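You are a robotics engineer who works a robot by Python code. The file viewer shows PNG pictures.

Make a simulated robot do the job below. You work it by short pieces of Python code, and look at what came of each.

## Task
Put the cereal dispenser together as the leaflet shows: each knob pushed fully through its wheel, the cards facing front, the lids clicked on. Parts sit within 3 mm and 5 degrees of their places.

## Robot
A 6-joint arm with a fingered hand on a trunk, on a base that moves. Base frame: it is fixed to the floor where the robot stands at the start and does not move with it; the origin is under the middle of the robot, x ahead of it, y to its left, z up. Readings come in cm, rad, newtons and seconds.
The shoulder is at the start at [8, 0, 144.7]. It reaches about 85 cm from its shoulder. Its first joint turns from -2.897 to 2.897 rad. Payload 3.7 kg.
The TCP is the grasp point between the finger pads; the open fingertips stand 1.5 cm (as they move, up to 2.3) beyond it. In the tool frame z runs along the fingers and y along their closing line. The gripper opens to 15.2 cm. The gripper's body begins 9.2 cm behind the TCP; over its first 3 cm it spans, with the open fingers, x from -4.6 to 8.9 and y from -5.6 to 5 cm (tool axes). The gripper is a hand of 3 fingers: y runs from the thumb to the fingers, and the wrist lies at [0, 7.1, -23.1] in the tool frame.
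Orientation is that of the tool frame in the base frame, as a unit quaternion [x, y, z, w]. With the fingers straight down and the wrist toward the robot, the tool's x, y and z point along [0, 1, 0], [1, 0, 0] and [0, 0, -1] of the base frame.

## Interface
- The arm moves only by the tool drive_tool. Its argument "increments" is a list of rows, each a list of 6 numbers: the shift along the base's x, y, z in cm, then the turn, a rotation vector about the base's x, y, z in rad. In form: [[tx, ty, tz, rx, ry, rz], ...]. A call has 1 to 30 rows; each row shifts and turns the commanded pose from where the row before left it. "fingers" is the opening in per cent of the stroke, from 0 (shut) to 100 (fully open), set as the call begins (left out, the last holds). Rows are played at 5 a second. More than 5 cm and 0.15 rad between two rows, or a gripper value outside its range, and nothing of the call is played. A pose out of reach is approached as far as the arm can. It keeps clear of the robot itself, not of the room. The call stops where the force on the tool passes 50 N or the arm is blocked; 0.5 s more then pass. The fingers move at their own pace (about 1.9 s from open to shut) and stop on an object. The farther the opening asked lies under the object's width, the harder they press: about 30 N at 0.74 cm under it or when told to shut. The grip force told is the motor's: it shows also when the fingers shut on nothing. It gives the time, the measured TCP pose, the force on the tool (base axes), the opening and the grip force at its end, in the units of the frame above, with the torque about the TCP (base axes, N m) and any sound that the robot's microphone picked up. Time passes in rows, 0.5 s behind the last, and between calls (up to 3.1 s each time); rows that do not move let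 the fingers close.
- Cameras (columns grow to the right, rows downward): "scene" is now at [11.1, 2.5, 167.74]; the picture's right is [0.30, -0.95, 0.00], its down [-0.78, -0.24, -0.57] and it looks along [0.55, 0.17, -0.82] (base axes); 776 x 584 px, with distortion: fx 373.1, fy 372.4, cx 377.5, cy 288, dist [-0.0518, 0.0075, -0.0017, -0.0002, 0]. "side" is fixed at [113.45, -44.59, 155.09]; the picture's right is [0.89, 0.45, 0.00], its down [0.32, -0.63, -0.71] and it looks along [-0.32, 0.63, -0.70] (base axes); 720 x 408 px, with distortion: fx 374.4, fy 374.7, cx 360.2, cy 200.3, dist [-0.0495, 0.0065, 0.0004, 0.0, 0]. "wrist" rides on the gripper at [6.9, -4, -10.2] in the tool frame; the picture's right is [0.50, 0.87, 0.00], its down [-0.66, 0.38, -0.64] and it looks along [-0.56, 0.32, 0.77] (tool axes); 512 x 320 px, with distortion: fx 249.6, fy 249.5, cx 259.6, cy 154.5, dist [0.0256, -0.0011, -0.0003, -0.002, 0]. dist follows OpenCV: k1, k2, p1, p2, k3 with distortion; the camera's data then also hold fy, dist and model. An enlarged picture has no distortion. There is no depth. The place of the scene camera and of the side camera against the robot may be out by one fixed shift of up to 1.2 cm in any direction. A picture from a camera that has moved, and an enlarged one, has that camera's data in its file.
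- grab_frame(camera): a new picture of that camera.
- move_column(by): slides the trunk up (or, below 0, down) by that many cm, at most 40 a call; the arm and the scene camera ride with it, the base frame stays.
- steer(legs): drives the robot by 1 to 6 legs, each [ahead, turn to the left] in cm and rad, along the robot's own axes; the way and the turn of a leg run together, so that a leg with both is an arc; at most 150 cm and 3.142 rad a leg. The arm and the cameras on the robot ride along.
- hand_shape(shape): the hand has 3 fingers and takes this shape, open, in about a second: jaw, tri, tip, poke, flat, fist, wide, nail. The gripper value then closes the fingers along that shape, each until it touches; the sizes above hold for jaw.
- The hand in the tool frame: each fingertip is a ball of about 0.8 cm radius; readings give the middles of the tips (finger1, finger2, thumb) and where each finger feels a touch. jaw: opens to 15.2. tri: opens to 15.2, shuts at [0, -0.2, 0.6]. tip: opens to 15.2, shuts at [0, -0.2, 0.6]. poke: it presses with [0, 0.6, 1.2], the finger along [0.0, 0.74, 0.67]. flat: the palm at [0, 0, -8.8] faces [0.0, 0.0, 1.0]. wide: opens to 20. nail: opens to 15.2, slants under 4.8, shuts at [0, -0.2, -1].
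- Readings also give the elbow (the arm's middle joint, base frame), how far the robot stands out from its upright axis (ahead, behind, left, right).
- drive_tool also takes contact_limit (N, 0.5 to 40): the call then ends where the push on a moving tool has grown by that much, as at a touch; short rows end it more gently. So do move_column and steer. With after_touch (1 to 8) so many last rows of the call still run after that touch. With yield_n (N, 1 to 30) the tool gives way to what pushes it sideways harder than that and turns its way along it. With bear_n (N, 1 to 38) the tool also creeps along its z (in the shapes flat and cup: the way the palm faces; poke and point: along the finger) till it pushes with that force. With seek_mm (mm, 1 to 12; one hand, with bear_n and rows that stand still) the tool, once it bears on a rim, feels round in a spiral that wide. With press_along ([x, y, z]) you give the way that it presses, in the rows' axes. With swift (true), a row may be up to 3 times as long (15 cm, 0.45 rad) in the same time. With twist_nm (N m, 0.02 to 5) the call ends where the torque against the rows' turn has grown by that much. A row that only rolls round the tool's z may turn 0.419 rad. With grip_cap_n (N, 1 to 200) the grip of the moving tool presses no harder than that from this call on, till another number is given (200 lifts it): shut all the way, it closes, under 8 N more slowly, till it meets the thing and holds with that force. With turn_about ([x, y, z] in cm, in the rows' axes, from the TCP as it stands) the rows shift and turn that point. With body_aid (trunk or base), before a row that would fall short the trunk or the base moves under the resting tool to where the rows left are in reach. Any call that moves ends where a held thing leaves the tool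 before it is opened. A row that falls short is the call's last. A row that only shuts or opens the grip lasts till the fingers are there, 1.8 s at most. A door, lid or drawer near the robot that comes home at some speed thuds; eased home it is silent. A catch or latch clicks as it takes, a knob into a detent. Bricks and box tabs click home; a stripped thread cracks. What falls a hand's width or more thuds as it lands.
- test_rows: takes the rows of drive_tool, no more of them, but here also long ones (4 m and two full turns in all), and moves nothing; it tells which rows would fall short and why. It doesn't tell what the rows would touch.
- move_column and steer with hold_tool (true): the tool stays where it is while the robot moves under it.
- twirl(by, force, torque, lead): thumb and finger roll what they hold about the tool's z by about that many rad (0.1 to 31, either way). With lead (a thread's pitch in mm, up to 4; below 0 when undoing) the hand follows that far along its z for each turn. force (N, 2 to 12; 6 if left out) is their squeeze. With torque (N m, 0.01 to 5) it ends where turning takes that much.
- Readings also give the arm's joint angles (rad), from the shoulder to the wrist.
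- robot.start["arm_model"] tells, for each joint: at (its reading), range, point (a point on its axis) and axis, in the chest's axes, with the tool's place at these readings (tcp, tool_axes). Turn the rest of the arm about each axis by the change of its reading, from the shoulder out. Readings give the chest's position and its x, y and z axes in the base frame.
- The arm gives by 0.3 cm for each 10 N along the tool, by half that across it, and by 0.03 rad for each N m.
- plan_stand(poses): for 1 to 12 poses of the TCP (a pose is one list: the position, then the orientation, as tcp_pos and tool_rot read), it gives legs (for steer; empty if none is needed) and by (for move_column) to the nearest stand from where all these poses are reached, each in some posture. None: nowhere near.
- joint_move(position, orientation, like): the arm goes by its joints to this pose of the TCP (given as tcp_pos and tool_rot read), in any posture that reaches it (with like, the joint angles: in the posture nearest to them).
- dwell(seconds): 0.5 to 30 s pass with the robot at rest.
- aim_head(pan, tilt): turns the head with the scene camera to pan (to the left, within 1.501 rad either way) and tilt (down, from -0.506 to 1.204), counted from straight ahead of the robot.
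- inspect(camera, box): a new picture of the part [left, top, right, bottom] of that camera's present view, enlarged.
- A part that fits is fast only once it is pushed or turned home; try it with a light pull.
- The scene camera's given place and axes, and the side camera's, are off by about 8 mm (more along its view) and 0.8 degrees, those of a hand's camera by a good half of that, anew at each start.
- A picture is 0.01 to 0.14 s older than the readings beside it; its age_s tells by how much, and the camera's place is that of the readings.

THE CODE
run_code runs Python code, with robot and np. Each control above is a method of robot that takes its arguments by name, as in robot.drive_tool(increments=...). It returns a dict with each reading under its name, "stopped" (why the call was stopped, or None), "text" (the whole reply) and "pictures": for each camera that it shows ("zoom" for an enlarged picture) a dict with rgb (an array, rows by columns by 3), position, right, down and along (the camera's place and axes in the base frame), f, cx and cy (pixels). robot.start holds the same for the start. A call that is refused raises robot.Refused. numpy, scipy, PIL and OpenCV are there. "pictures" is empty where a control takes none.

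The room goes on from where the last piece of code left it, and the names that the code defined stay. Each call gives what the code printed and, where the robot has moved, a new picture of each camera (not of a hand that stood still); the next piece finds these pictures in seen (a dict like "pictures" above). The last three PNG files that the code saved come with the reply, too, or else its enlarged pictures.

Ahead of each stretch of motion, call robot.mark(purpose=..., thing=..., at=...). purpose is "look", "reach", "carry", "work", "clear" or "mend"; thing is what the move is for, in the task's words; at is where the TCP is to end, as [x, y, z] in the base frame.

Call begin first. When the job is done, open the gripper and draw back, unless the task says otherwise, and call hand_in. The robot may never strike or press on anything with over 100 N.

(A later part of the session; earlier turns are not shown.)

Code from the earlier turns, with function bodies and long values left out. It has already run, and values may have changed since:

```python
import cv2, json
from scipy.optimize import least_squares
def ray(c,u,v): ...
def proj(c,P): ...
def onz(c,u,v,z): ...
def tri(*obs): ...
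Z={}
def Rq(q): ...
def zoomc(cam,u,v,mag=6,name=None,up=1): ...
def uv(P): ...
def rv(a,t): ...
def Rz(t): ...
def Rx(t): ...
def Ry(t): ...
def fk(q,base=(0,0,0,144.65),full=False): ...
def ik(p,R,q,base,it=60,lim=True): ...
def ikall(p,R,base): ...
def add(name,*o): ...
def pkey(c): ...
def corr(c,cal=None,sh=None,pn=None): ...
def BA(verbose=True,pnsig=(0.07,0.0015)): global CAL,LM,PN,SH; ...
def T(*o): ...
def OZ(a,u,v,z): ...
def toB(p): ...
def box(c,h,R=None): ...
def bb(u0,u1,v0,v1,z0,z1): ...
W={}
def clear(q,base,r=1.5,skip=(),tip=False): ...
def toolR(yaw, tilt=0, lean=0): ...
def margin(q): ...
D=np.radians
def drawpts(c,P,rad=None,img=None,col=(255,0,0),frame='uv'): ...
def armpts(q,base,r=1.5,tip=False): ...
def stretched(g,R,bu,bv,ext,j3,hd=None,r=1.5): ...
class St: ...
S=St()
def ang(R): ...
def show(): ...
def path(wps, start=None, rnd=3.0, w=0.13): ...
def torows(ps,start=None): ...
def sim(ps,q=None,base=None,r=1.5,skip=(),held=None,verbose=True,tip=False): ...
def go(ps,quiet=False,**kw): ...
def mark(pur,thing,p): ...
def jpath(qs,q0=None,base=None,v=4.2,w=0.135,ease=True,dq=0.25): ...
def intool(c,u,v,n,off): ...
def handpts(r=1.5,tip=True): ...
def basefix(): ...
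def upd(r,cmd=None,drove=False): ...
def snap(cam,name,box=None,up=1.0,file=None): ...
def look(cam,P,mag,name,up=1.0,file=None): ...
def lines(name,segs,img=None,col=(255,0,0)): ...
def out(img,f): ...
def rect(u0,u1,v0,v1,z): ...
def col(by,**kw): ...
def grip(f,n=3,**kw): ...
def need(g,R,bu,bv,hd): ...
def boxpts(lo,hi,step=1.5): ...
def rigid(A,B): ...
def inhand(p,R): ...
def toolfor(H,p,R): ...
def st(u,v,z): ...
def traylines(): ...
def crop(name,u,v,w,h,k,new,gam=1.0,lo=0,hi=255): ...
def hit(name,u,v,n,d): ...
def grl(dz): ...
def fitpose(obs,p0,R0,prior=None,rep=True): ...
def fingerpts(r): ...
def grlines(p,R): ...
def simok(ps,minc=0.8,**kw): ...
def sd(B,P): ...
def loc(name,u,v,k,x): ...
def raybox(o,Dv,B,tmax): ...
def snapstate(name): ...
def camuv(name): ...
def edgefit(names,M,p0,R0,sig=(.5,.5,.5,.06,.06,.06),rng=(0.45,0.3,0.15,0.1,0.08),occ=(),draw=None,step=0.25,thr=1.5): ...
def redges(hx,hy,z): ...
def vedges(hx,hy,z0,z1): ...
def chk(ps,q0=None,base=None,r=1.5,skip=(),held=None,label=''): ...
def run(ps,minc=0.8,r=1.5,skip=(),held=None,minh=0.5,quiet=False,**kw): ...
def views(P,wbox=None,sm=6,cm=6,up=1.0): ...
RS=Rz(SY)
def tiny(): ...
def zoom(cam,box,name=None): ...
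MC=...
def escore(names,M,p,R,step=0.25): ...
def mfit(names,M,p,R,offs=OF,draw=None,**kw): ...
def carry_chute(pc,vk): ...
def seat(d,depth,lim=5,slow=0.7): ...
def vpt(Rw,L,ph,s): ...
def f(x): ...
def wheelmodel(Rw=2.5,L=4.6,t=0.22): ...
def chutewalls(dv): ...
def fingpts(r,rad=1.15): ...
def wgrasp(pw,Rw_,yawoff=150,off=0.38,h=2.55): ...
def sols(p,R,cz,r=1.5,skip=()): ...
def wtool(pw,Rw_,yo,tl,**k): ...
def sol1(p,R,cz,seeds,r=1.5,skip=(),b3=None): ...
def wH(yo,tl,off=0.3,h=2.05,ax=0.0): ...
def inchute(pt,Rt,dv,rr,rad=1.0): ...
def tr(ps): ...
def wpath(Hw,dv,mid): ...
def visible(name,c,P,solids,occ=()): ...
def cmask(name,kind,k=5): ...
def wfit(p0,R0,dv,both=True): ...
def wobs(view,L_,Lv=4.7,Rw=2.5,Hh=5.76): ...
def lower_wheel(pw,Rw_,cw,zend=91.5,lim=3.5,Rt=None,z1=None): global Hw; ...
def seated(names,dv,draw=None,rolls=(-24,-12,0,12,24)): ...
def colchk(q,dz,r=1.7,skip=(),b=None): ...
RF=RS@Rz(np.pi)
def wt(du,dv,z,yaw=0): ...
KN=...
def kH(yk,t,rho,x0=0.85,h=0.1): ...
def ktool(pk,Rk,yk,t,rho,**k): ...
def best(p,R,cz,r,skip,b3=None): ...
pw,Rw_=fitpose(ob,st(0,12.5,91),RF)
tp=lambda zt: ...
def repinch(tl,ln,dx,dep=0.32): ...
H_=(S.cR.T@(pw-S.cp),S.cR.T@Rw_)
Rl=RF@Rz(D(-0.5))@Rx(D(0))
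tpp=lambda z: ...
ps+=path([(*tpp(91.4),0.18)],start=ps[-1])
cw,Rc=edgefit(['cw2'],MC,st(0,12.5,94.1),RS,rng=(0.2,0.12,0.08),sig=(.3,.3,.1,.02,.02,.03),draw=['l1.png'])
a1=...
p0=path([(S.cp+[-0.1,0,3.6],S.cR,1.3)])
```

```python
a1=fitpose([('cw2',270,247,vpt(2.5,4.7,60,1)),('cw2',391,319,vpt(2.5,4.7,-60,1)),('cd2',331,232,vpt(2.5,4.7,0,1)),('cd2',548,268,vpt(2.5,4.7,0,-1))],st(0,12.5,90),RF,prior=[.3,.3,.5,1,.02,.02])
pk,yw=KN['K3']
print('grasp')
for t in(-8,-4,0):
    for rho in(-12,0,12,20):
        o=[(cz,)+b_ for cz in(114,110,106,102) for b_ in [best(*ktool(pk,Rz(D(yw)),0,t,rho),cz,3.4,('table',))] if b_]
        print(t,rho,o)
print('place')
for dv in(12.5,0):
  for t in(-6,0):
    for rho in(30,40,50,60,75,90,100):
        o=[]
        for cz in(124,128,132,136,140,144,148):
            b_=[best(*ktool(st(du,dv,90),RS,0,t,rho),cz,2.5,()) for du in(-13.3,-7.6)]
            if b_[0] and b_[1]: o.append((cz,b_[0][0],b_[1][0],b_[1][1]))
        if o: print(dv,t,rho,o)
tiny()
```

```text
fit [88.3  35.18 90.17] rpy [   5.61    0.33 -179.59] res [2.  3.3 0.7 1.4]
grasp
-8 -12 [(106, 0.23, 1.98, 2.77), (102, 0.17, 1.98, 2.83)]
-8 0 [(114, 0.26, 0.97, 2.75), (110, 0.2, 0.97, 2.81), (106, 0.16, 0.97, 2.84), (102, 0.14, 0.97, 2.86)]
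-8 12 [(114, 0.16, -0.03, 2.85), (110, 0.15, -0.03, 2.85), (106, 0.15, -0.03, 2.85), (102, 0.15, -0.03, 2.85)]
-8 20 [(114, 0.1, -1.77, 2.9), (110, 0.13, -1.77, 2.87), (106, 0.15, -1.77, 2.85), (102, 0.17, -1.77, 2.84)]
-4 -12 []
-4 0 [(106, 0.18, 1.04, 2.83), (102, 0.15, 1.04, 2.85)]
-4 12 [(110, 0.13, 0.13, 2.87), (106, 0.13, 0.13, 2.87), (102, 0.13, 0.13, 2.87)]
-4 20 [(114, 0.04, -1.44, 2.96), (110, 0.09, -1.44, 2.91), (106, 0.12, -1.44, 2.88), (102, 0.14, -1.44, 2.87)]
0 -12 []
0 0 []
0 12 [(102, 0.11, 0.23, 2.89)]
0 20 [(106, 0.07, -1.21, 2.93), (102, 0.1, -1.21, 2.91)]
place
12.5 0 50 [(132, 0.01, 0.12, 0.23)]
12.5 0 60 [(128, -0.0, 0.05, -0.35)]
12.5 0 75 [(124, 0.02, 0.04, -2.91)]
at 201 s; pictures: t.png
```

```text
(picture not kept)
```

```python
pk,yw=KN['K1']
g,Rg=ktool(pk,Rz(D(yw)),240,6,10,x0=0.7); hv=g-Rg[:,2]*4.2
ps=path([(S.cp+[-6,-3.5,0.5],toolR(D(264),D(3),D(7)),3.5),(np.array([68,28.5,92.]),toolR(D(255),D(4),D(10)),4.5),(hv-Rg[:,2]*3,Rg,3.5),(hv,Rg,2)],rnd=3)
q=chk(ps,r=3.7); chk(path([(g,Rg,1)],start=ps[-1]),q,r=3.7,skip=('K1',)); print(tr(ps+[(g,Rg)]),g,ang(Rg))
mark('reach','knob',g); run(ps,r=3.7,fingers=38)
snap('wrist','cw',None,up=1.8,file='l1.png'); look('side',pk+[3,0,1],9,'cd',1.3,'l2.png');
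```

```text
rows 12 bad [] margin 0.26 jump 0.29 clear (1.86, 'K1', 11)  q [-0.82  0.01  1.88  0.35 -1.05  2.72]
 rows 6 bad [] margin 0.29 jump 0.03 clear (0.75, 'table', 5)  q [-0.83  0.02  1.71  0.37 -0.9   2.66]
every row is in reach [62.27 31.81 76.69] [251.05   3.96  10.96]
 rows 12 bad [] margin 0.26 jump 0.29 clear (1.86, 'K1', 11)  q [-0.82  0.01  1.88  0.35 -1.05  2.72]
stop: None | p [61.95 31.02 80.6 ] ang [250.99   3.66  10.76] F [ 0.69 -0.11 -0.1 ] M [ 0.01 -0.   -0.01] w 5.68 g 0.0 
   q [-0.82  0.01  1.87  0.35 -1.05  2.72] base [ 30.48  -2.36   0.03 131.27] cmd [61.98 31.01 80.8 ]
   fingertips: [[3.19, 1.96, 0.6], [-3.25, 1.94, 0.61], [-0.04, -3.78, 0.71]] | joints allow a turn about the tool's z of: [0.175, -1.571]
at 204 s; pictures: scene, wrist, side, l1.png, l2.png
```

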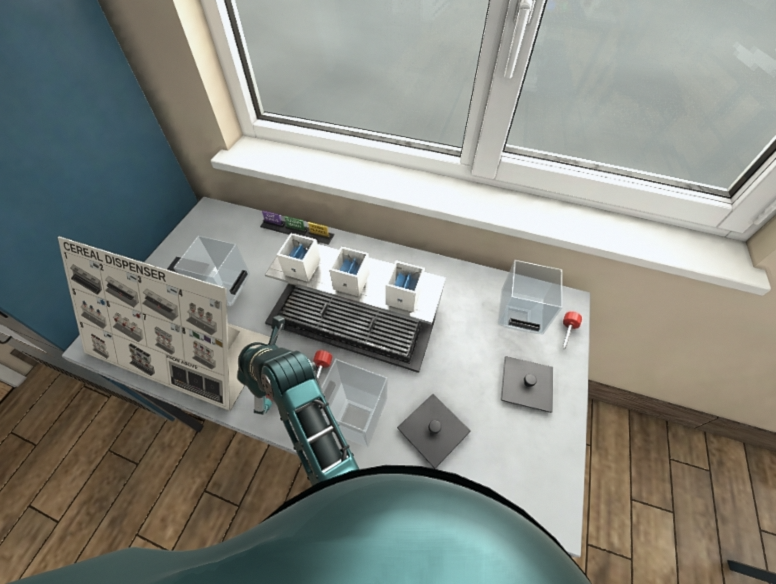

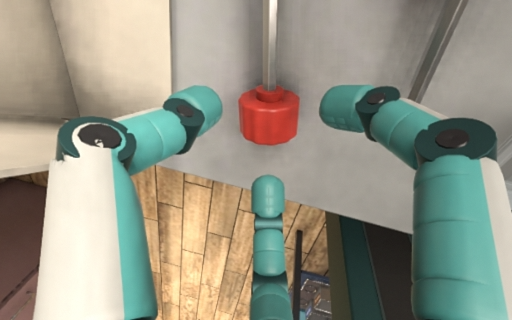

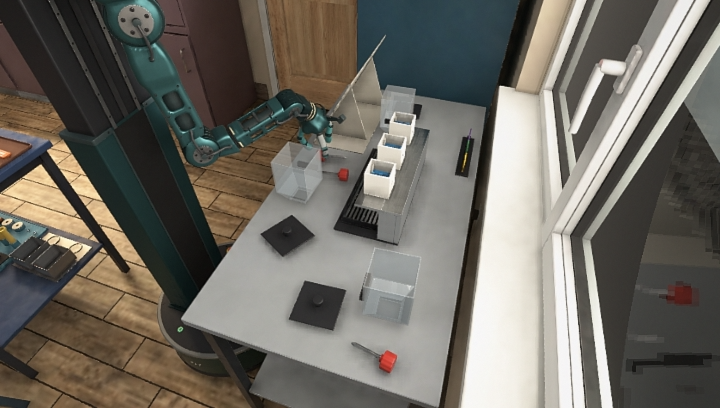

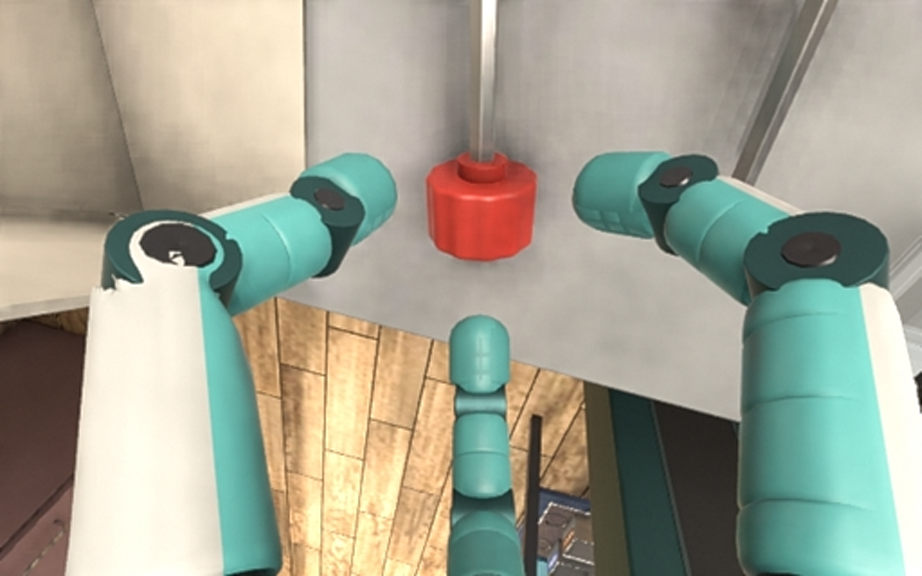

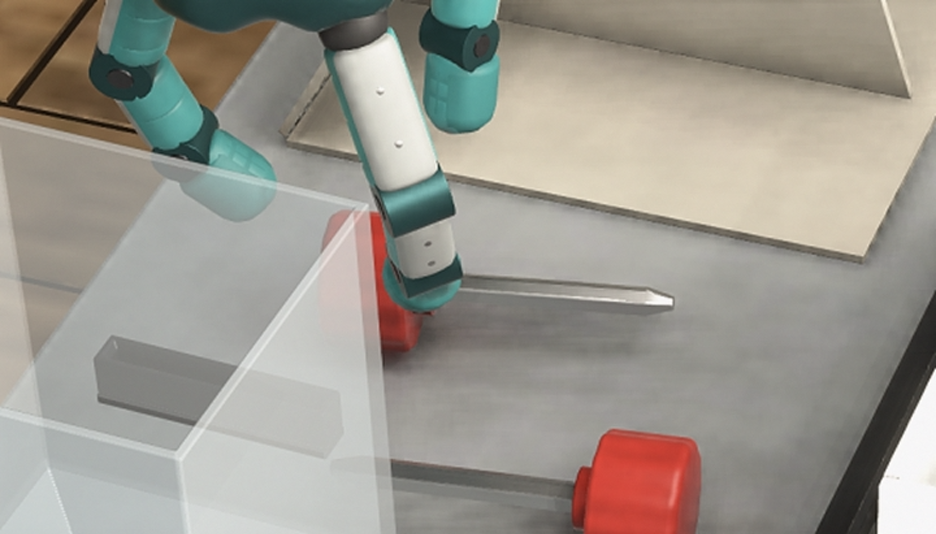

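```python
def kdraw(name,pk,Rk,file,hl=1.35,cr=0.95,cl=1.85,tip=9.0):
    img=np.ascontiguousarray(Z[name]['rgb']).copy(); c=camuv(name); th_=np.linspace(0,2*np.pi,60)
    P=[np.c_[np.full(60,x_),r_*np.cos(th_),r_*np.sin(th_)] for x_,r_ in((-hl,2.0),(hl,2.0),(cl,cr))]+[np.c_[np.linspace(cl,tip,30),np.zeros(30),np.zeros(30)]]
    for a_,b_ in proj(c,pk+np.vstack(P)@Rk.T):
        if abs(a_)<5000 and abs(b_)<5000: cv2.circle(img,(int(a_*16),int(b_*16)),20,(0,255,0),-1,cv2.LINE_AA,4)
    out(img,file)
snap('wrist','cw',[200,0,340,170],up=2.0)
kdraw('cw',pk,Rz(D(yw)),'l1.png'); kdraw('k1s',pk,Rz(D(yw)),'l2.png'); kdraw('k3d',KN['K3'][0],Rz(D(KN['K3'][1])),'l3.png')
```

```text
at 204 s; pictures: l1.png, l2.png, l3.png
```

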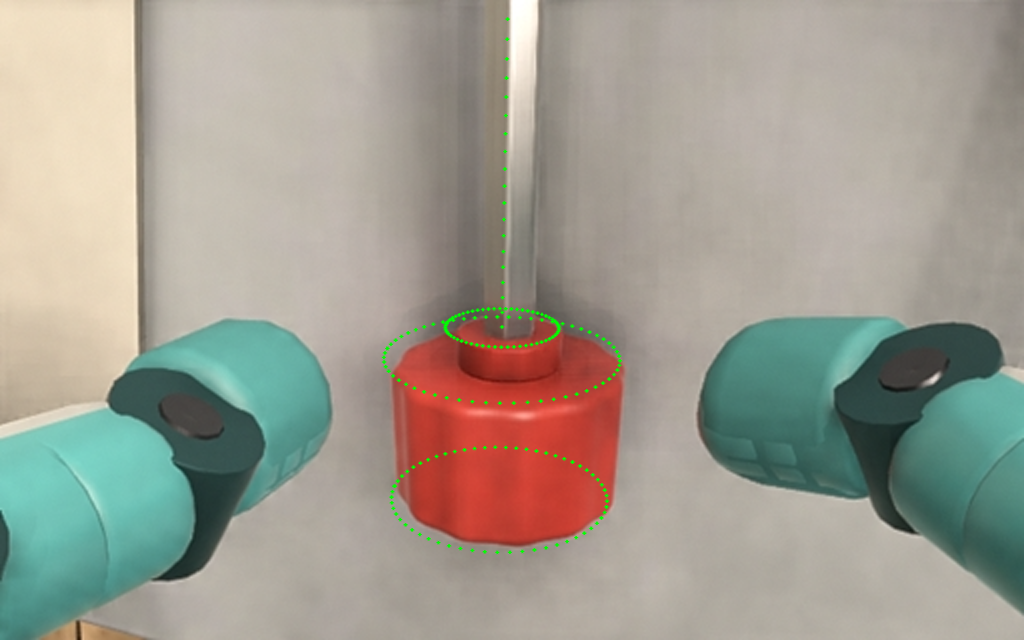

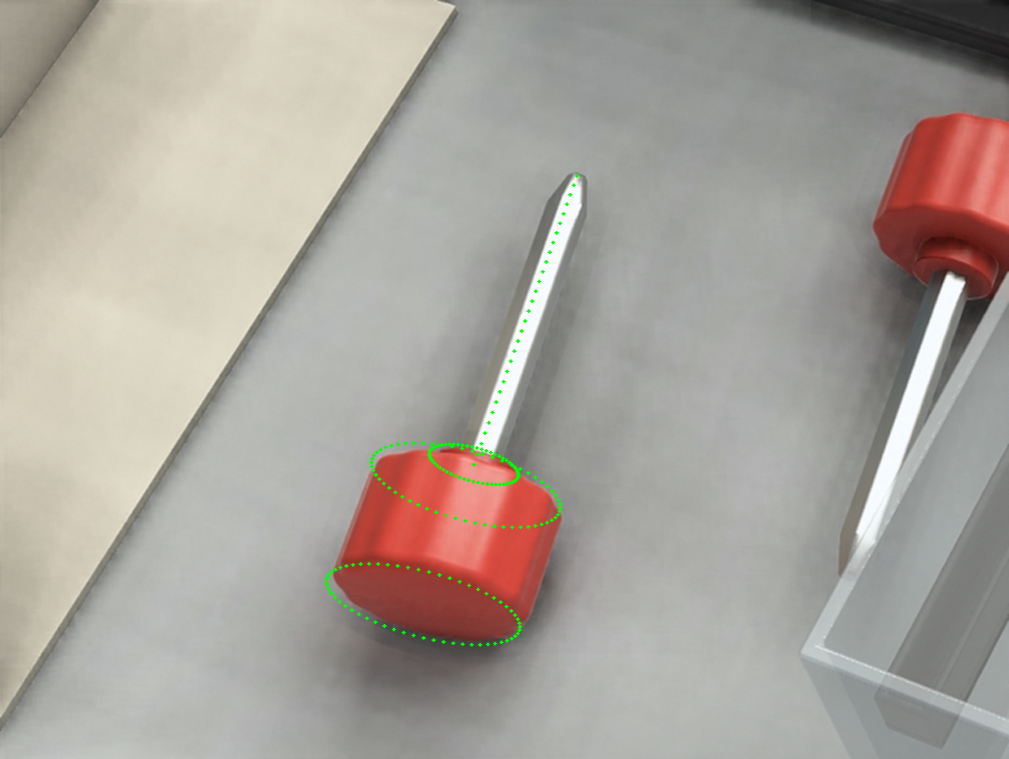

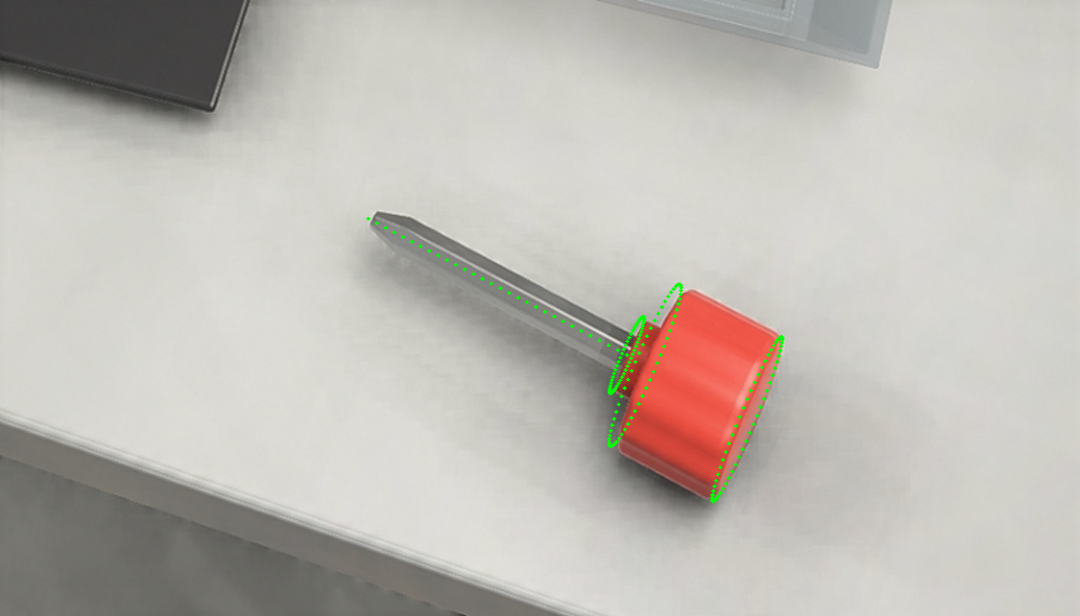

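```python
KN['K1']=(np.array([61.52,31.68,76.0]),11.2)
for n in('K2','K3'): KN[n]=(KN[n][0]-0.12*Rz(D(KN[n][1]))[:,0],KN[n][1])
kdraw.__defaults__=(1.22,0.85,1.75,9.0)
pk,yw=KN['K1']; g,Rg=ktool(pk,Rz(D(yw)),240,6,10,x0=0.72,h=0.05)
r=go(path([(g,Rg,0.8)]),contact_limit=5)
if not r['stopped']: grip(0,4,grip_cap_n=16)
snap('wrist','cw',[180,0,360,200],up=2.0); look('side',pk+[3,0,1],9,'cd',1.3)
kdraw('cw',pk,Rz(D(yw)),'l1.png'); kdraw('cd',pk,Rz(D(yw)),'l2.png')
```

```text
stop: None | p [62.21 31.69 76.42] ang [250.99   3.67  10.76] F [ 0.55  0.92 -0.1 ] M [ 0.01 -0.02 -0.01] w 5.68 g 0.1 
   q [-0.83  0.02  1.71  0.38 -0.9   2.66] base [ 30.48  -2.36   0.03 131.26] cmd [62.19 31.7  76.64]
   fingertips: [[3.19, 1.96, 0.6], [-3.25, 1.94, 0.61], [-0.04, -3.78, 0.71]] | joints allow a turn about the tool's z of: [0.175, -1.92]
stop: None | p [62.24 31.69 76.48] ang [250.94   3.67  10.84] F [-0.82  0.54  1.  ] M [ 0.02 -0.01  0.03] w 3.05 g 16.2 
   q [-0.83  0.02  1.71  0.38 -0.9   2.66] base [ 30.48  -2.36   0.03 131.25] cmd [62.19 31.7  76.64]
   mean force: [-0.13, -0.11, 0.29] | fingertips: [[1.66, 0.88, 0.31], [-2.38, 1.38, 0.69], [-0.05, -1.74, 0.41]] | touch: [[1.23, 0.98, 0.34], [-1.93, 1.06, 0.67], [-0.34, -1.37, 0.41]] | joints allow a turn about the tool's z of: [0.175, -1.92]
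at 208 s; pictures: scene, wrist, side, l1.png, l2.png
```

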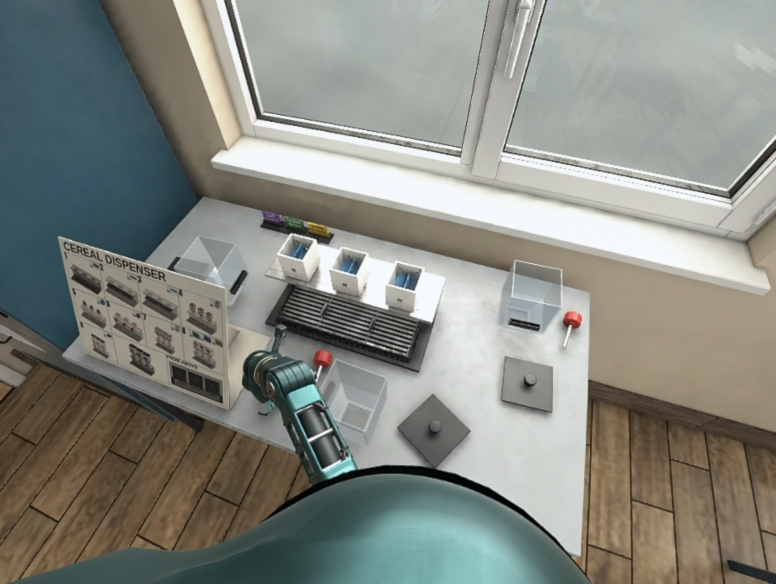

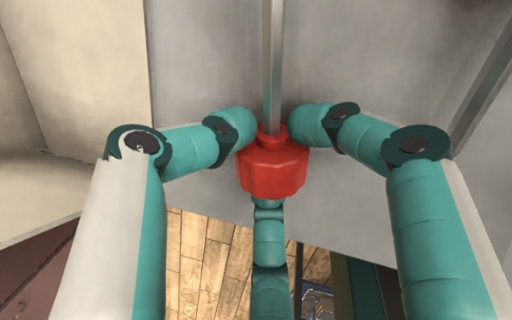

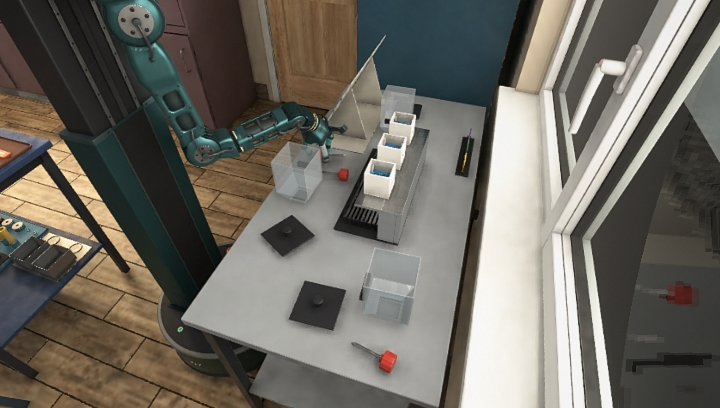

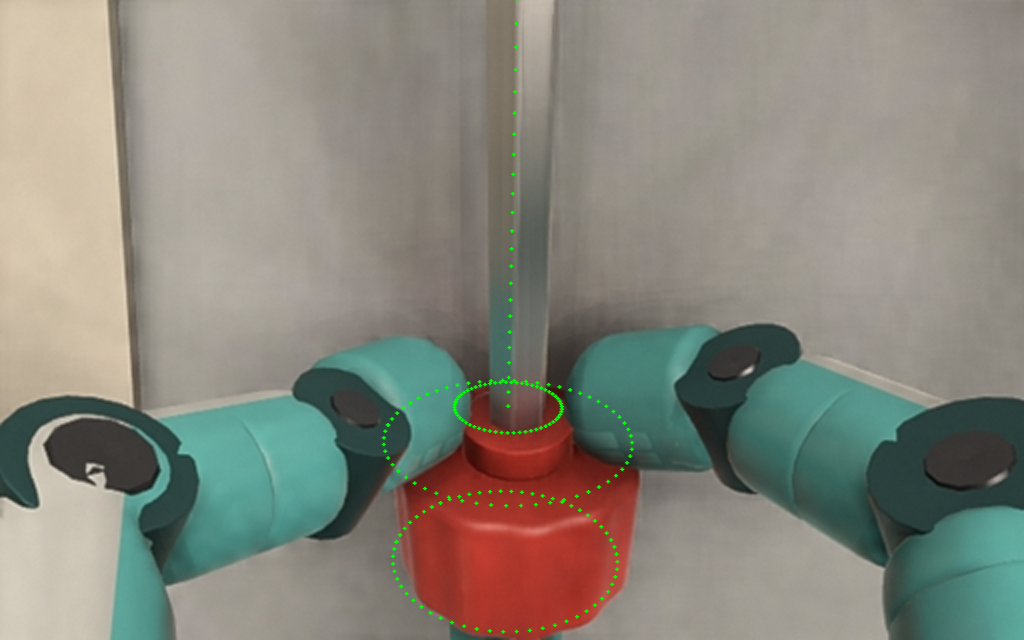

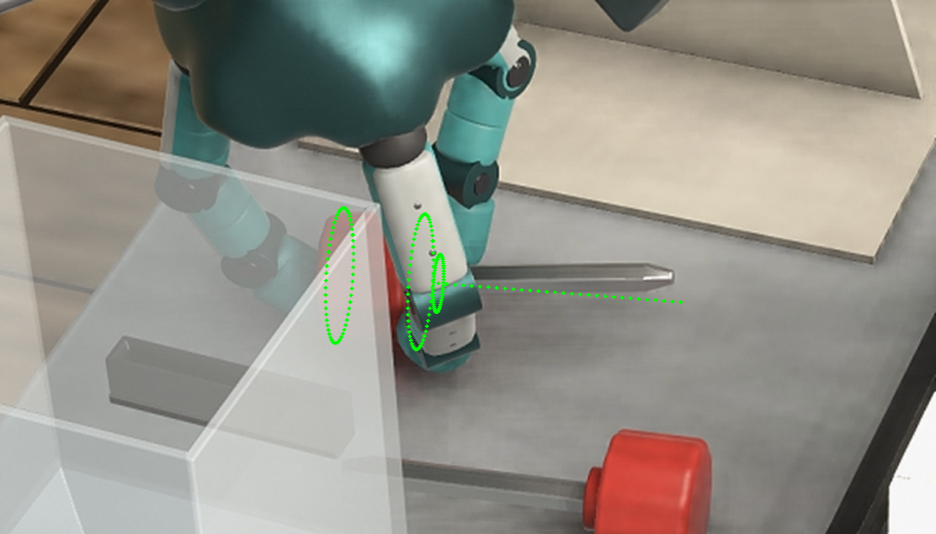

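```python
def kfit(obs,p0,R0,prior=(1,1,1,.3,.3)):
    # obs: (view,u,v,x) x = place along the axis, or None for 'somewhere on the axis'
    cs={o[0]:camuv(o[0]) for o in obs}
    pose=lambda x:(p0+x[:3],R0@Rz(x[3])@Ry(x[4]))
    def f(x):
        p,R=pose(x); r=[]
        for n,a_,b_,s_ in obs:
            c=cs[n]; sc=np.linalg.norm(p-c['position'])/c['f']*10/(0.5 if Z[n]['cam']=='wrist' else 1)
            if s_ is None:
                A,B=proj(c,np.array([p+R[:,0]*2,p+R[:,0]*5])); d_=(B-A)/np.linalg.norm(B-A); r+=[sc*((a_-A[0])*d_[1]-(b_-A[1])*d_[0])]
            else: r+=list(sc*(proj(c,p+R[:,0]*s_)[0]-[a_,b_]))
        return np.r_[r,0.5*x/np.array(prior)]
    s=least_squares(f,np.zeros(5)); p,R=pose(s.x); d_=R[:,0]
    print('knob',p,'tip',p+9*d_,'yaw %.1f pitch-up %.1f'%(np.degrees(np.arctan2(d_[1],d_[0])),np.degrees(np.arcsin(d_[2]))),'res',np.round(s.fun[:-5],1)); return p,R
p,R=kfit([('cw',519,422,1.75),('cw',521,2,None),('cd',674,275,9.0),('cd',480,275,None)],pk,Rz(D(yw)))
kdraw('cw',p,R,'l1.png')
Hk=inhand(p,R); KP=np.array([[x_,r_*np.cos(a_),r_*np.sin(a_)] for x_,r_ in((-1.22,2),(1.22,2),(4,.4),(6,.4),(8,.4),(9,.2)) for a_ in np.arange(8)*np.pi/4])
def kt(du,dv,z,yaw=0,roll=0): return toolfor(Hk,st(du,dv,z),RS@Rz(D(yaw))@Rx(D(roll)))
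hp=Hk[0]+KP@Hk[1].T
b2=tuple(S.base[:3])+(S.base[3]+9,); s0=(S.cp+[0,0,9],S.cR)
pc=path([(*kt(-21,9.5,89.5,5),3.5),(*kt(-13.3,12.5,90.05),2.5)],start=s0,rnd=3)
q=chk(pc,S.q,b2,r=[1.9,2.75,1.8],held=hp,skip=('K1',)); print(colchk(S.q,9,r=[1.9,2.75,1.8],skip=('K1','table')),ang(pc[-1][1]))
for du in(-8,-7.5,-7): chk([kt(du,12.5,90.05)],q,b2,r=[1.9,2.75,1.8],skip=('K1',))
```

```text
knob [61.51 31.43 76.21] tip [70.27 33.25 77.12] yaw 11.7 pitch-up 5.8 res [-0.1  0.2  0.   0.4 -0.1  0.4]
 rows 7 bad [] margin 0.23 jump 0.09 clear (2.62, 'leaf', 1) ('held', (0.95, 'P1', 6)) q [-0.66  0.42  1.34  0.37 -0.98  2.77]
(2.83, 'leaf', np.float64(6.3)) [238.18   0.11   9.83]
 rows 1 bad [] margin 0.36 jump 0.26 clear (0.46, 'P1', 0)  q [-0.59  0.57  1.08  0.45 -0.91  2.64]
 rows 1 bad [] margin 0.38 jump 0.28 clear (0.03, 'P1', 0)  q [-0.59  0.58  1.05  0.46 -0.9   2.62]
 rows 1 bad [] margin 0.39 jump 0.32 clear (-0.47, 'P1', 0)  q [-0.58  0.6   1.02  0.47 -0.9   2.61]
at 208 s; pictures: l1.png
```

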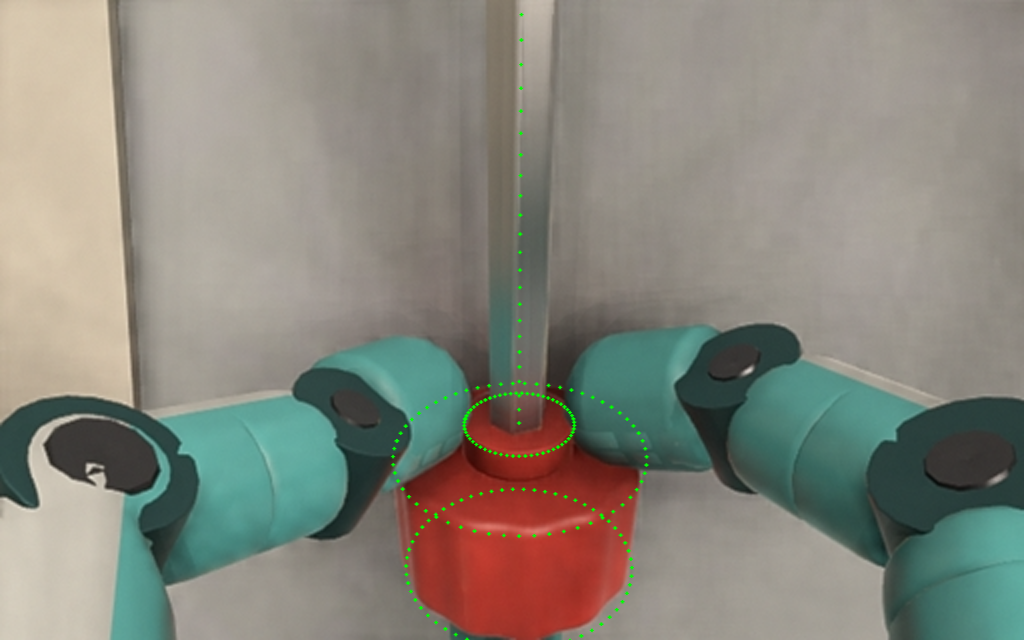

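```python
RK=[1.9,2.75,1.8]
mark('carry','knob',kt(-7.8,12.5,90.05)[0]); W.pop('K1'); col(9); run(pc,r=RK,held=hp,minh=0.4)
p,R=S.p+S.R@Hk[0],S.R@Hk[1]; print('pred',p,p+9*R[:,0])
snap('wrist','cw',[180,0,360,200],up=2.0); look('side',st(-7,12.5,91),9,'cd',1.3); look('scene',st(-6,12.5,90),9,'cs',1.1)
kdraw('cw',p,R,'l1.png'); kdraw('cd',p,R,'l2.png'); kdraw('cs',p,R,'l3.png')
```

```text
stop: None | p [62.22 31.69 85.42] ang [251.     3.71  10.81] F [-0.31 -0.05  0.3 ] M [ 0.02 -0.02  0.03] w 3.08 g 16.2 
   q [-0.83  0.02  1.71  0.38 -0.9   2.66] base [ 30.48  -2.36   0.03 140.21] cmd [62.19 31.7  85.64]
   fingertips: [[1.6, 1.01, 0.38], [-2.38, 1.38, 0.69], [-0.05, -1.74, 0.41]] | touch: [[1.18, 1.04, 0.42], [-1.95, 1.1, 0.64], [-0.45, -1.47, 0.38]]
 rows 7 bad [] margin 0.23 jump 0.09 clear (2.62, 'leaf', 1) ('held', (0.95, 'P1', 6)) q [-0.66  0.42  1.34  0.37 -0.99  2.77]
stop: None | p [75.75 35.42 90.04] ang [237.96  -0.37   9.71] F [-0.1   0.02 -0.7 ] M [ 0.01 -0.    0.02] w 3.08 g 15.9 
   q [-0.66  0.42  1.33  0.37 -0.98  2.77] base [ 30.48  -2.36   0.03 140.23] cmd [75.77 35.36 90.24]
   fingertips: [[1.66, 1.02, 0.4], [-2.4, 1.39, 0.61], [-0.05, -1.74, 0.41]] | touch: [[1.25, 1.06, 0.34], [-2.02, 1.1, 0.61], [-0.35, -1.35, 0.42]] | joints allow a turn about the tool's z of: [0.175, -1.745]
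pred [74.96 35.32 89.86] [83.96 35.27 89.78]
at 212 s; pictures: scene, wrist, side, l1.png, l2.png, l3.png
```

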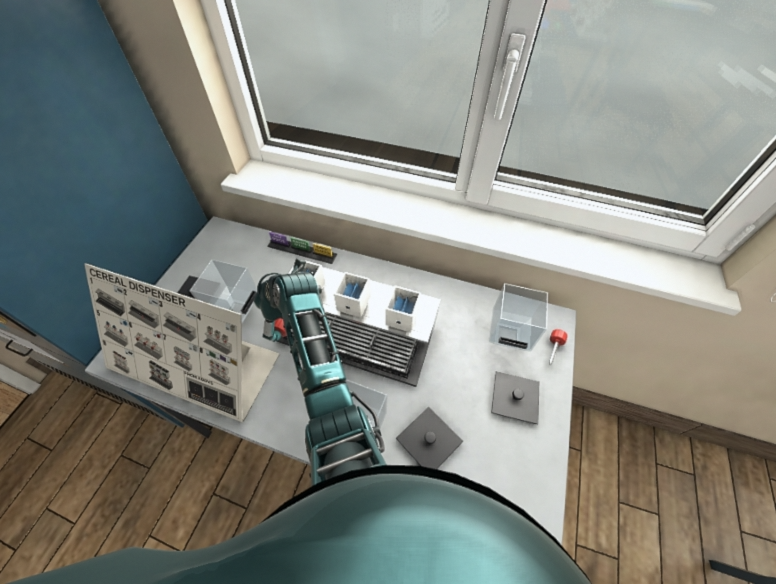

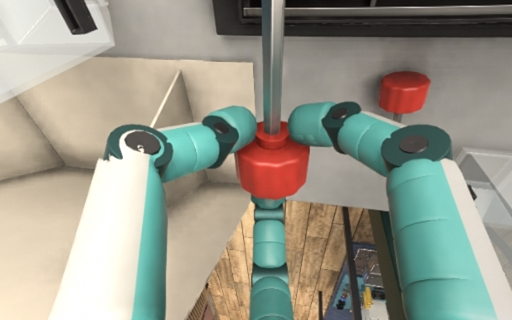

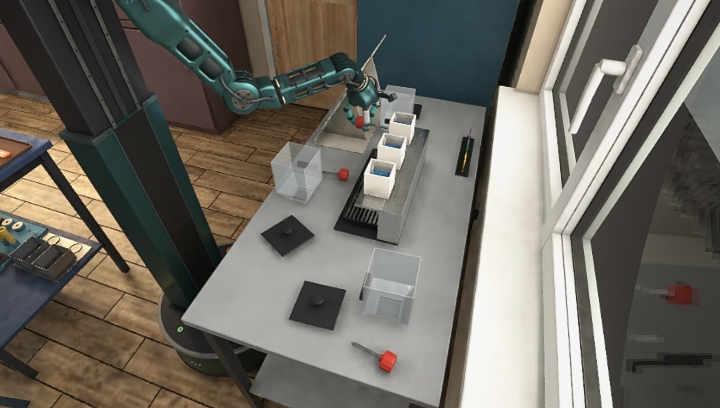

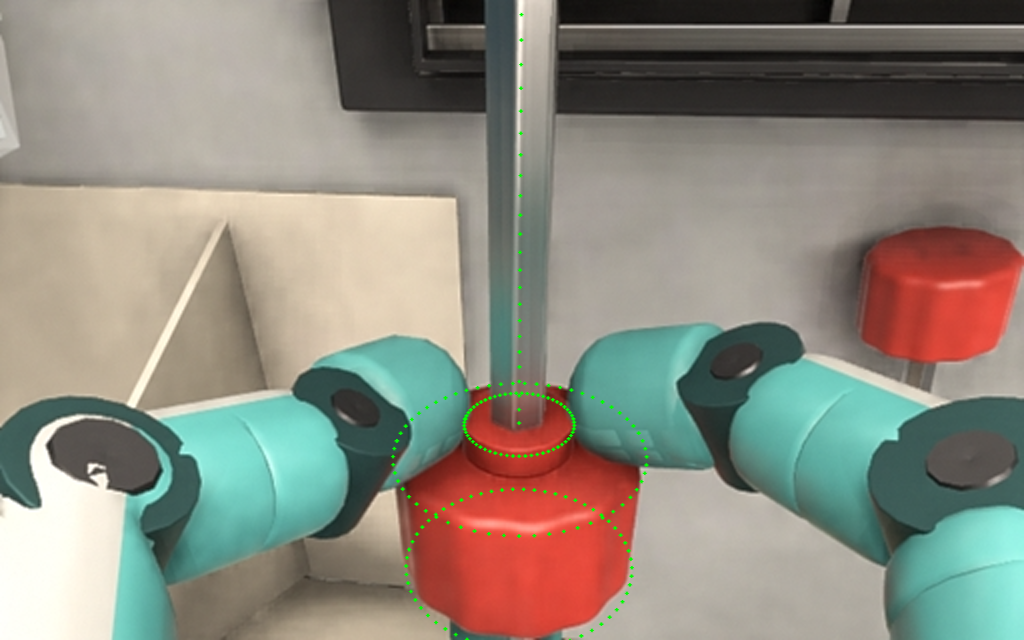

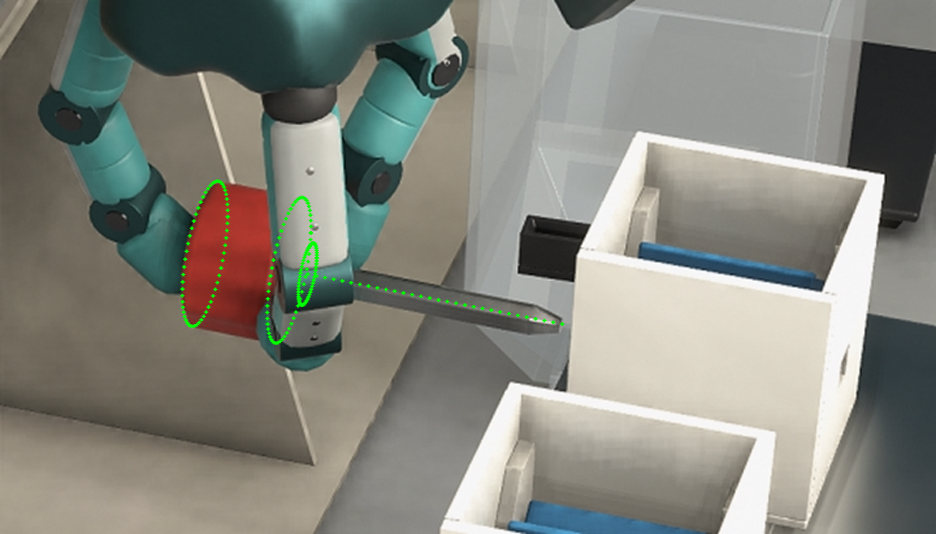

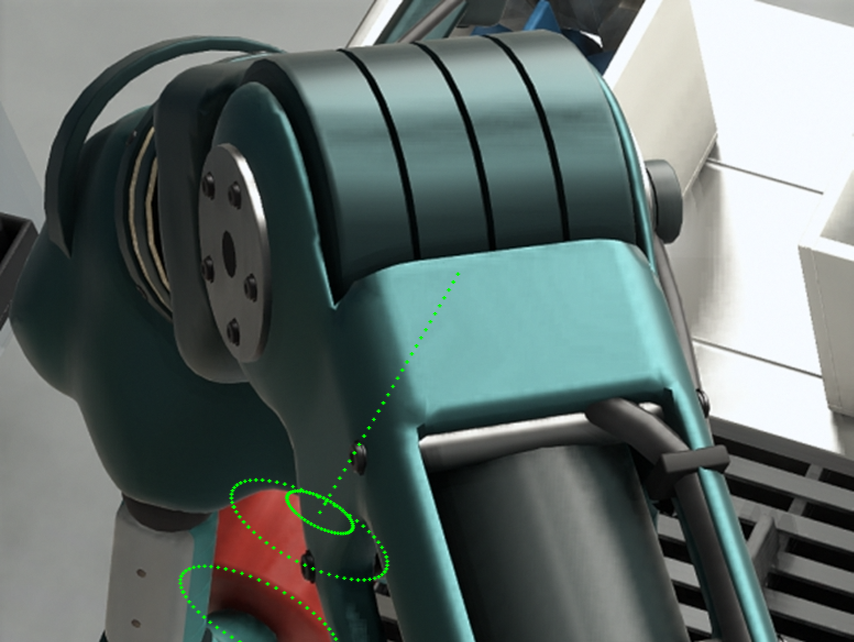

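```python
look('side',st(-1.5,12.5,91),12,'cd2',1.5,'l1.png')
cd,Rcd=edgefit(['cd'],MC,st(0,12.5,94.1),RS,rng=(0.15,0.1,0.08),sig=(.3,.003,.3,.01,.01,.03),occ=['P2'],draw=['l2.png'])
```

```text
edgefit [88.32 35.22 94.11] rpy [ 0.44 -0.42 -0.65] d [ 0.05 -0.    0.01] n [258] inl 0.71
at 212 s; pictures: l1.png, l2.png
```

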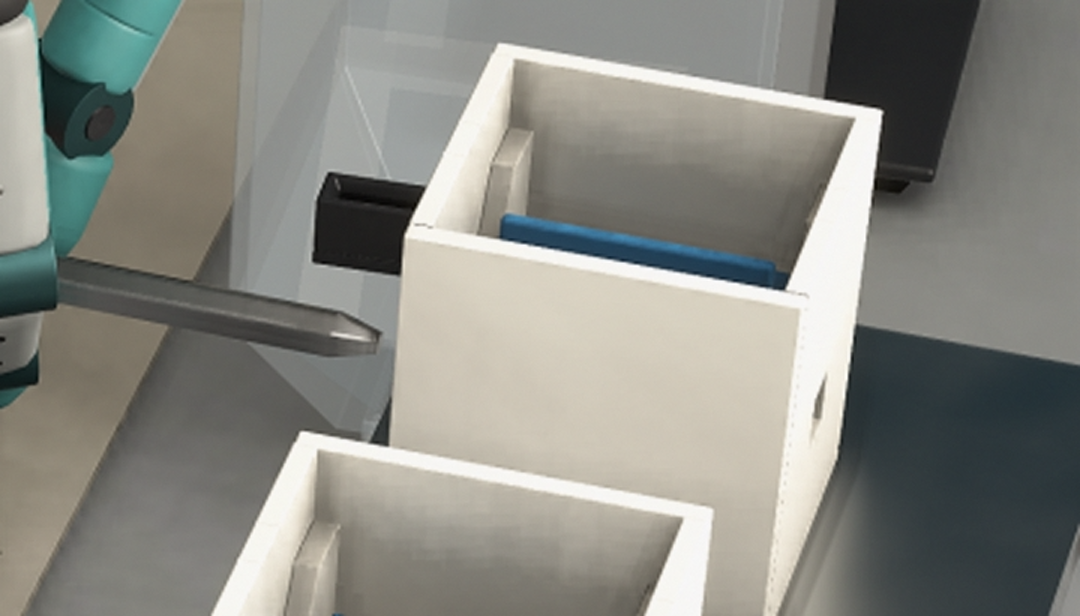

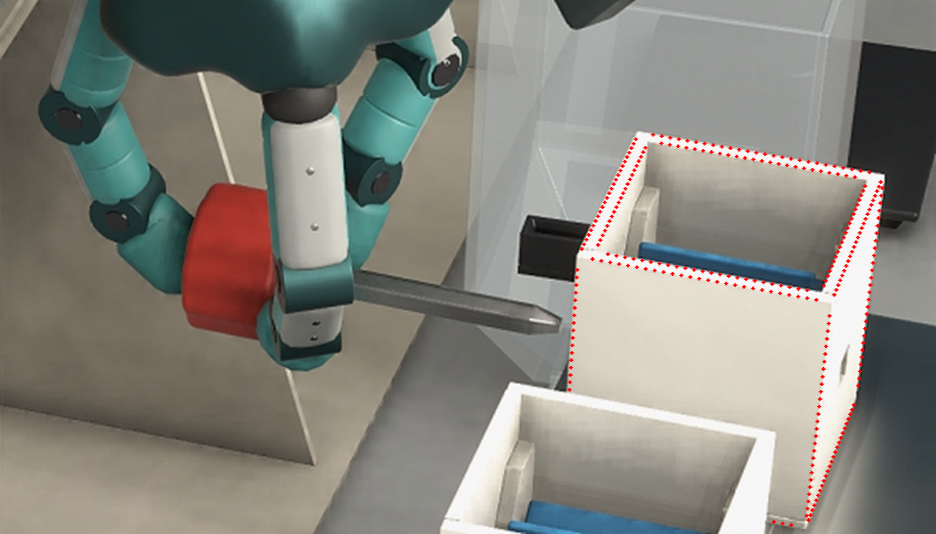

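```python
print('hole',hit('cd2',820.5,397,[0,1,0],35.22))
print('shaft',hit('cd2',60,281,[0,1,0],35.30),hit('cd2',325,333,[0,1,0],35.28),hit('cd2',379,341,[0,1,0],35.27))
# front holes from the head camera picture
for a_,b_ in((262,439),(681,546)): print(hit('ch1',a_,b_,[1,0,0],84.88))
tiny()
```

```text
hole [91.77 35.22 90.32]
shaft [78.1  35.3  89.77] [82.96 35.28 89.73] [83.94 35.27 89.77]
[84.88 22.88 89.94]
[84.88 10.35 89.85]
at 212 s; pictures: t.png
```

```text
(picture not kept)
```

```python
ax=RS[:,0]; p1=S.cp+ax*0.6+[0,-0.04,0.28]
ps=path([(p1,S.cR,0.3),(p1+ax*1.6,S.cR,0.3),(p1+ax*4.8,S.cR,0.5)],rnd=0.1); chk(ps,r=RK); print(tr(ps))
mark('work','knob',ps[-1][0]); r=go(ps,contact_limit=5)
p,R=S.p+S.R@Hk[0],S.R@Hk[1]; print('pred',p,p+9*R[:,0])
snap('wrist','cw',[130,0,410,200],up=1.8); look('side',st(-3,12.5,91),9,'cd',1.3)
kdraw('cw',p,R,'l1.png'); kdraw('cd',p,R,'l2.png')
```

```text
rows 15 bad [] margin 0.23 jump 0.03 clear (0.43, 'P1', 14)  q [-0.59  0.57  1.09  0.45 -0.92  2.64]
every row is in reach
stop: None | p [81.17 35.33 90.33] ang [237.95  -0.26   9.71] F [-0.89 -0.46  0.7 ] M [ 0.01 -0.07 -0.02] w 3.07 g 10.8 
   q [-0.59  0.57  1.08  0.45 -0.92  2.64] base [ 30.48  -2.36   0.03 140.25] cmd [81.17 35.31 90.52]
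   fingertips: [[1.66, 1.02, 0.4], [-2.4, 1.39, 0.61], [0.0, -1.91, 0.46]] | touch: [[1.18, 1.26, 0.43], [-1.8, 1.15, 0.6], [-0.4, -1.55, 0.52]] | joints allow a turn about the tool's z of: [0.175, -1.047]
pred [80.38 35.23 90.15] [89.38 35.18 90.09]
at 215 s; pictures: scene, wrist, side, l1.png, l2.png
```

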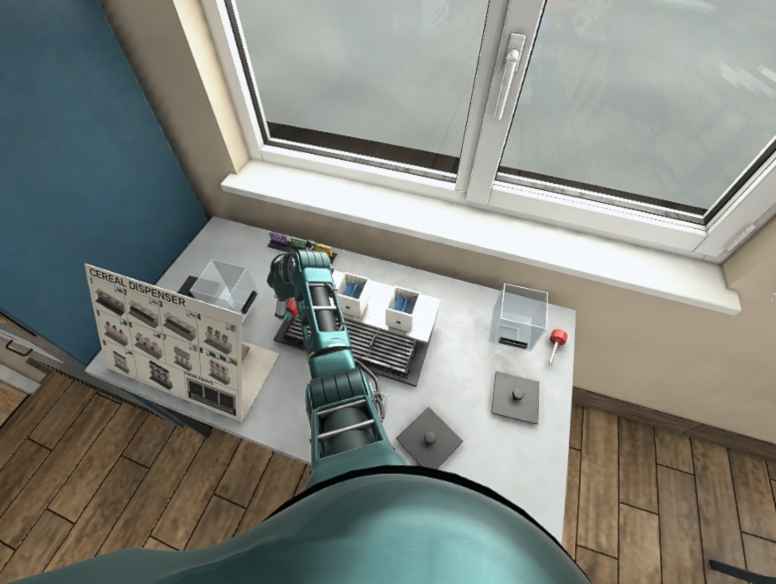

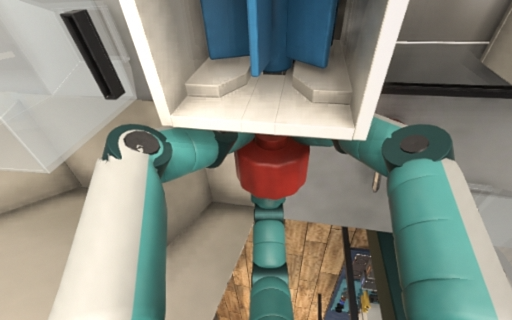

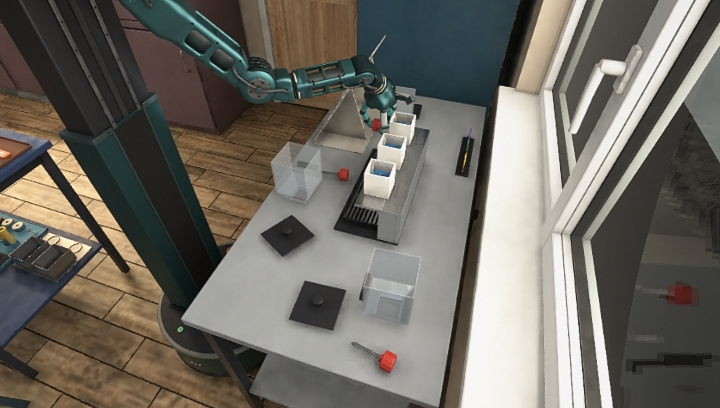

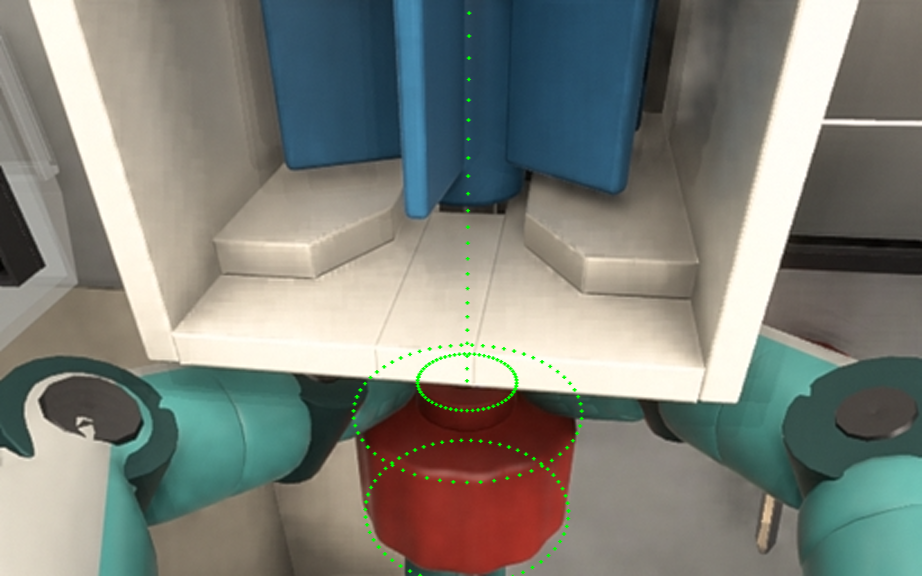

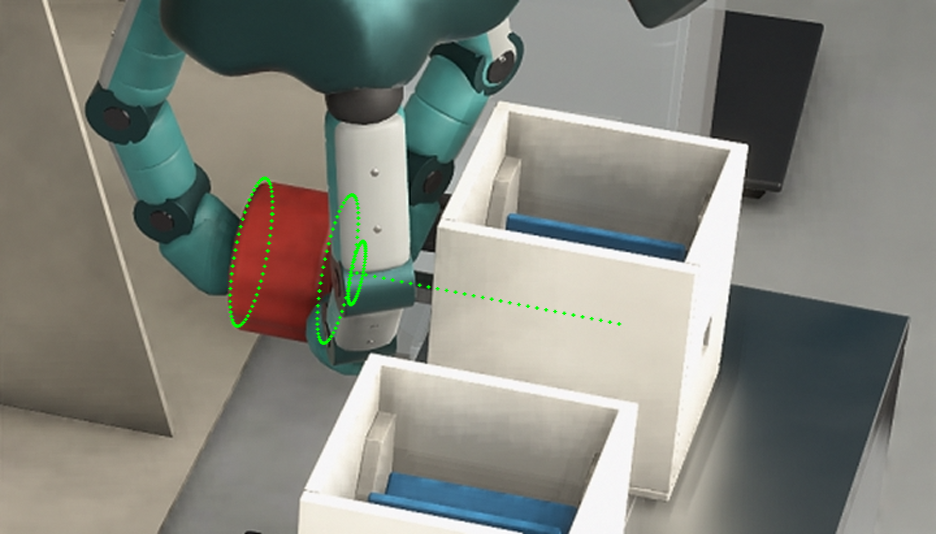

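```python
a1=fitpose([('cw',417,214,vpt(2.5,4.7,0,-1)),('cw',288,166,vpt(2.5,4.7,-60,-1)),('cw',621,190,vpt(2.5,4.7,60,-1))],st(0,12.5,90),RS,prior=[.2,.2,.1,1,.01,.01])
print([(rr,clear(S.q,S.base,rr,(),True)) for rr in(2.5,3,3.5,4,4.5,5,5.6)])
for rr in(5.3,5.6,6.0):
    chk(path([(S.cp+ax*(rr-2.75+2.8+0.3),S.cR,1)]),r=rr)
tiny()
```

```text
fit [88.36 35.19 89.99] rpy [-6.29  0.32 -0.24] res [1.4 0.6 0.7]
[(2.5, (0.21, 'P1')), (3, (0.13, 'P1')), (3.5, (0.13, 'P1')), (4, (0.15, 'P1')), (4.5, (0.22, 'P1')), (5, (0.31, 'P1')), (5.6, (0.45, 'P1'))]
 rows 7 bad [] margin 0.37 jump 0.09 clear (0.31, 'P1', 1)  q [-0.53  0.8   0.65  0.59 -0.77  2.43]
 rows 7 bad [] margin 0.38 jump 0.10 clear (0.42, 'P1', 0)  q [-0.53  0.82  0.61  0.61 -0.75  2.41]
 rows 8 bad [] margin 0.37 jump 0.11 clear (0.56, 'P1', 0)  q [-0.52  0.85  0.55  0.63 -0.73  2.37]
at 215 s; pictures: t.png
```

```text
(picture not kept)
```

```python
grip(63,3,grip_cap_n=200)
snap('wrist','cw',[130,0,410,200],up=1.8); look('side',st(-3,12.5,91),9,'cd',1.3)
kdraw('cw',p,R,'l1.png'); kdraw('cd',p,R,'l2.png')
```

```text
stop: None | p [81.12 35.41 90.34] ang [238.02  -0.28   9.74] F [0.21 1.28 0.  ] M [ 0.02 -0.    0.01] w 9.5 g 0.1 
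   q [-0.59  0.57  1.08  0.46 -0.92  2.64] base [ 30.48  -2.36   0.03 140.26] cmd [81.17 35.31 90.52]
   mean force: [-0.14, -0.22, 0.29] | fingertips: [[4.89, 2.77, 0.57], [-4.91, 2.86, 0.57], [0.0, -5.58, 0.6]] | joints allow a turn about the tool's z of: [0.175, -1.047]
at 217 s; pictures: scene, wrist, side, l1.png, l2.png
```

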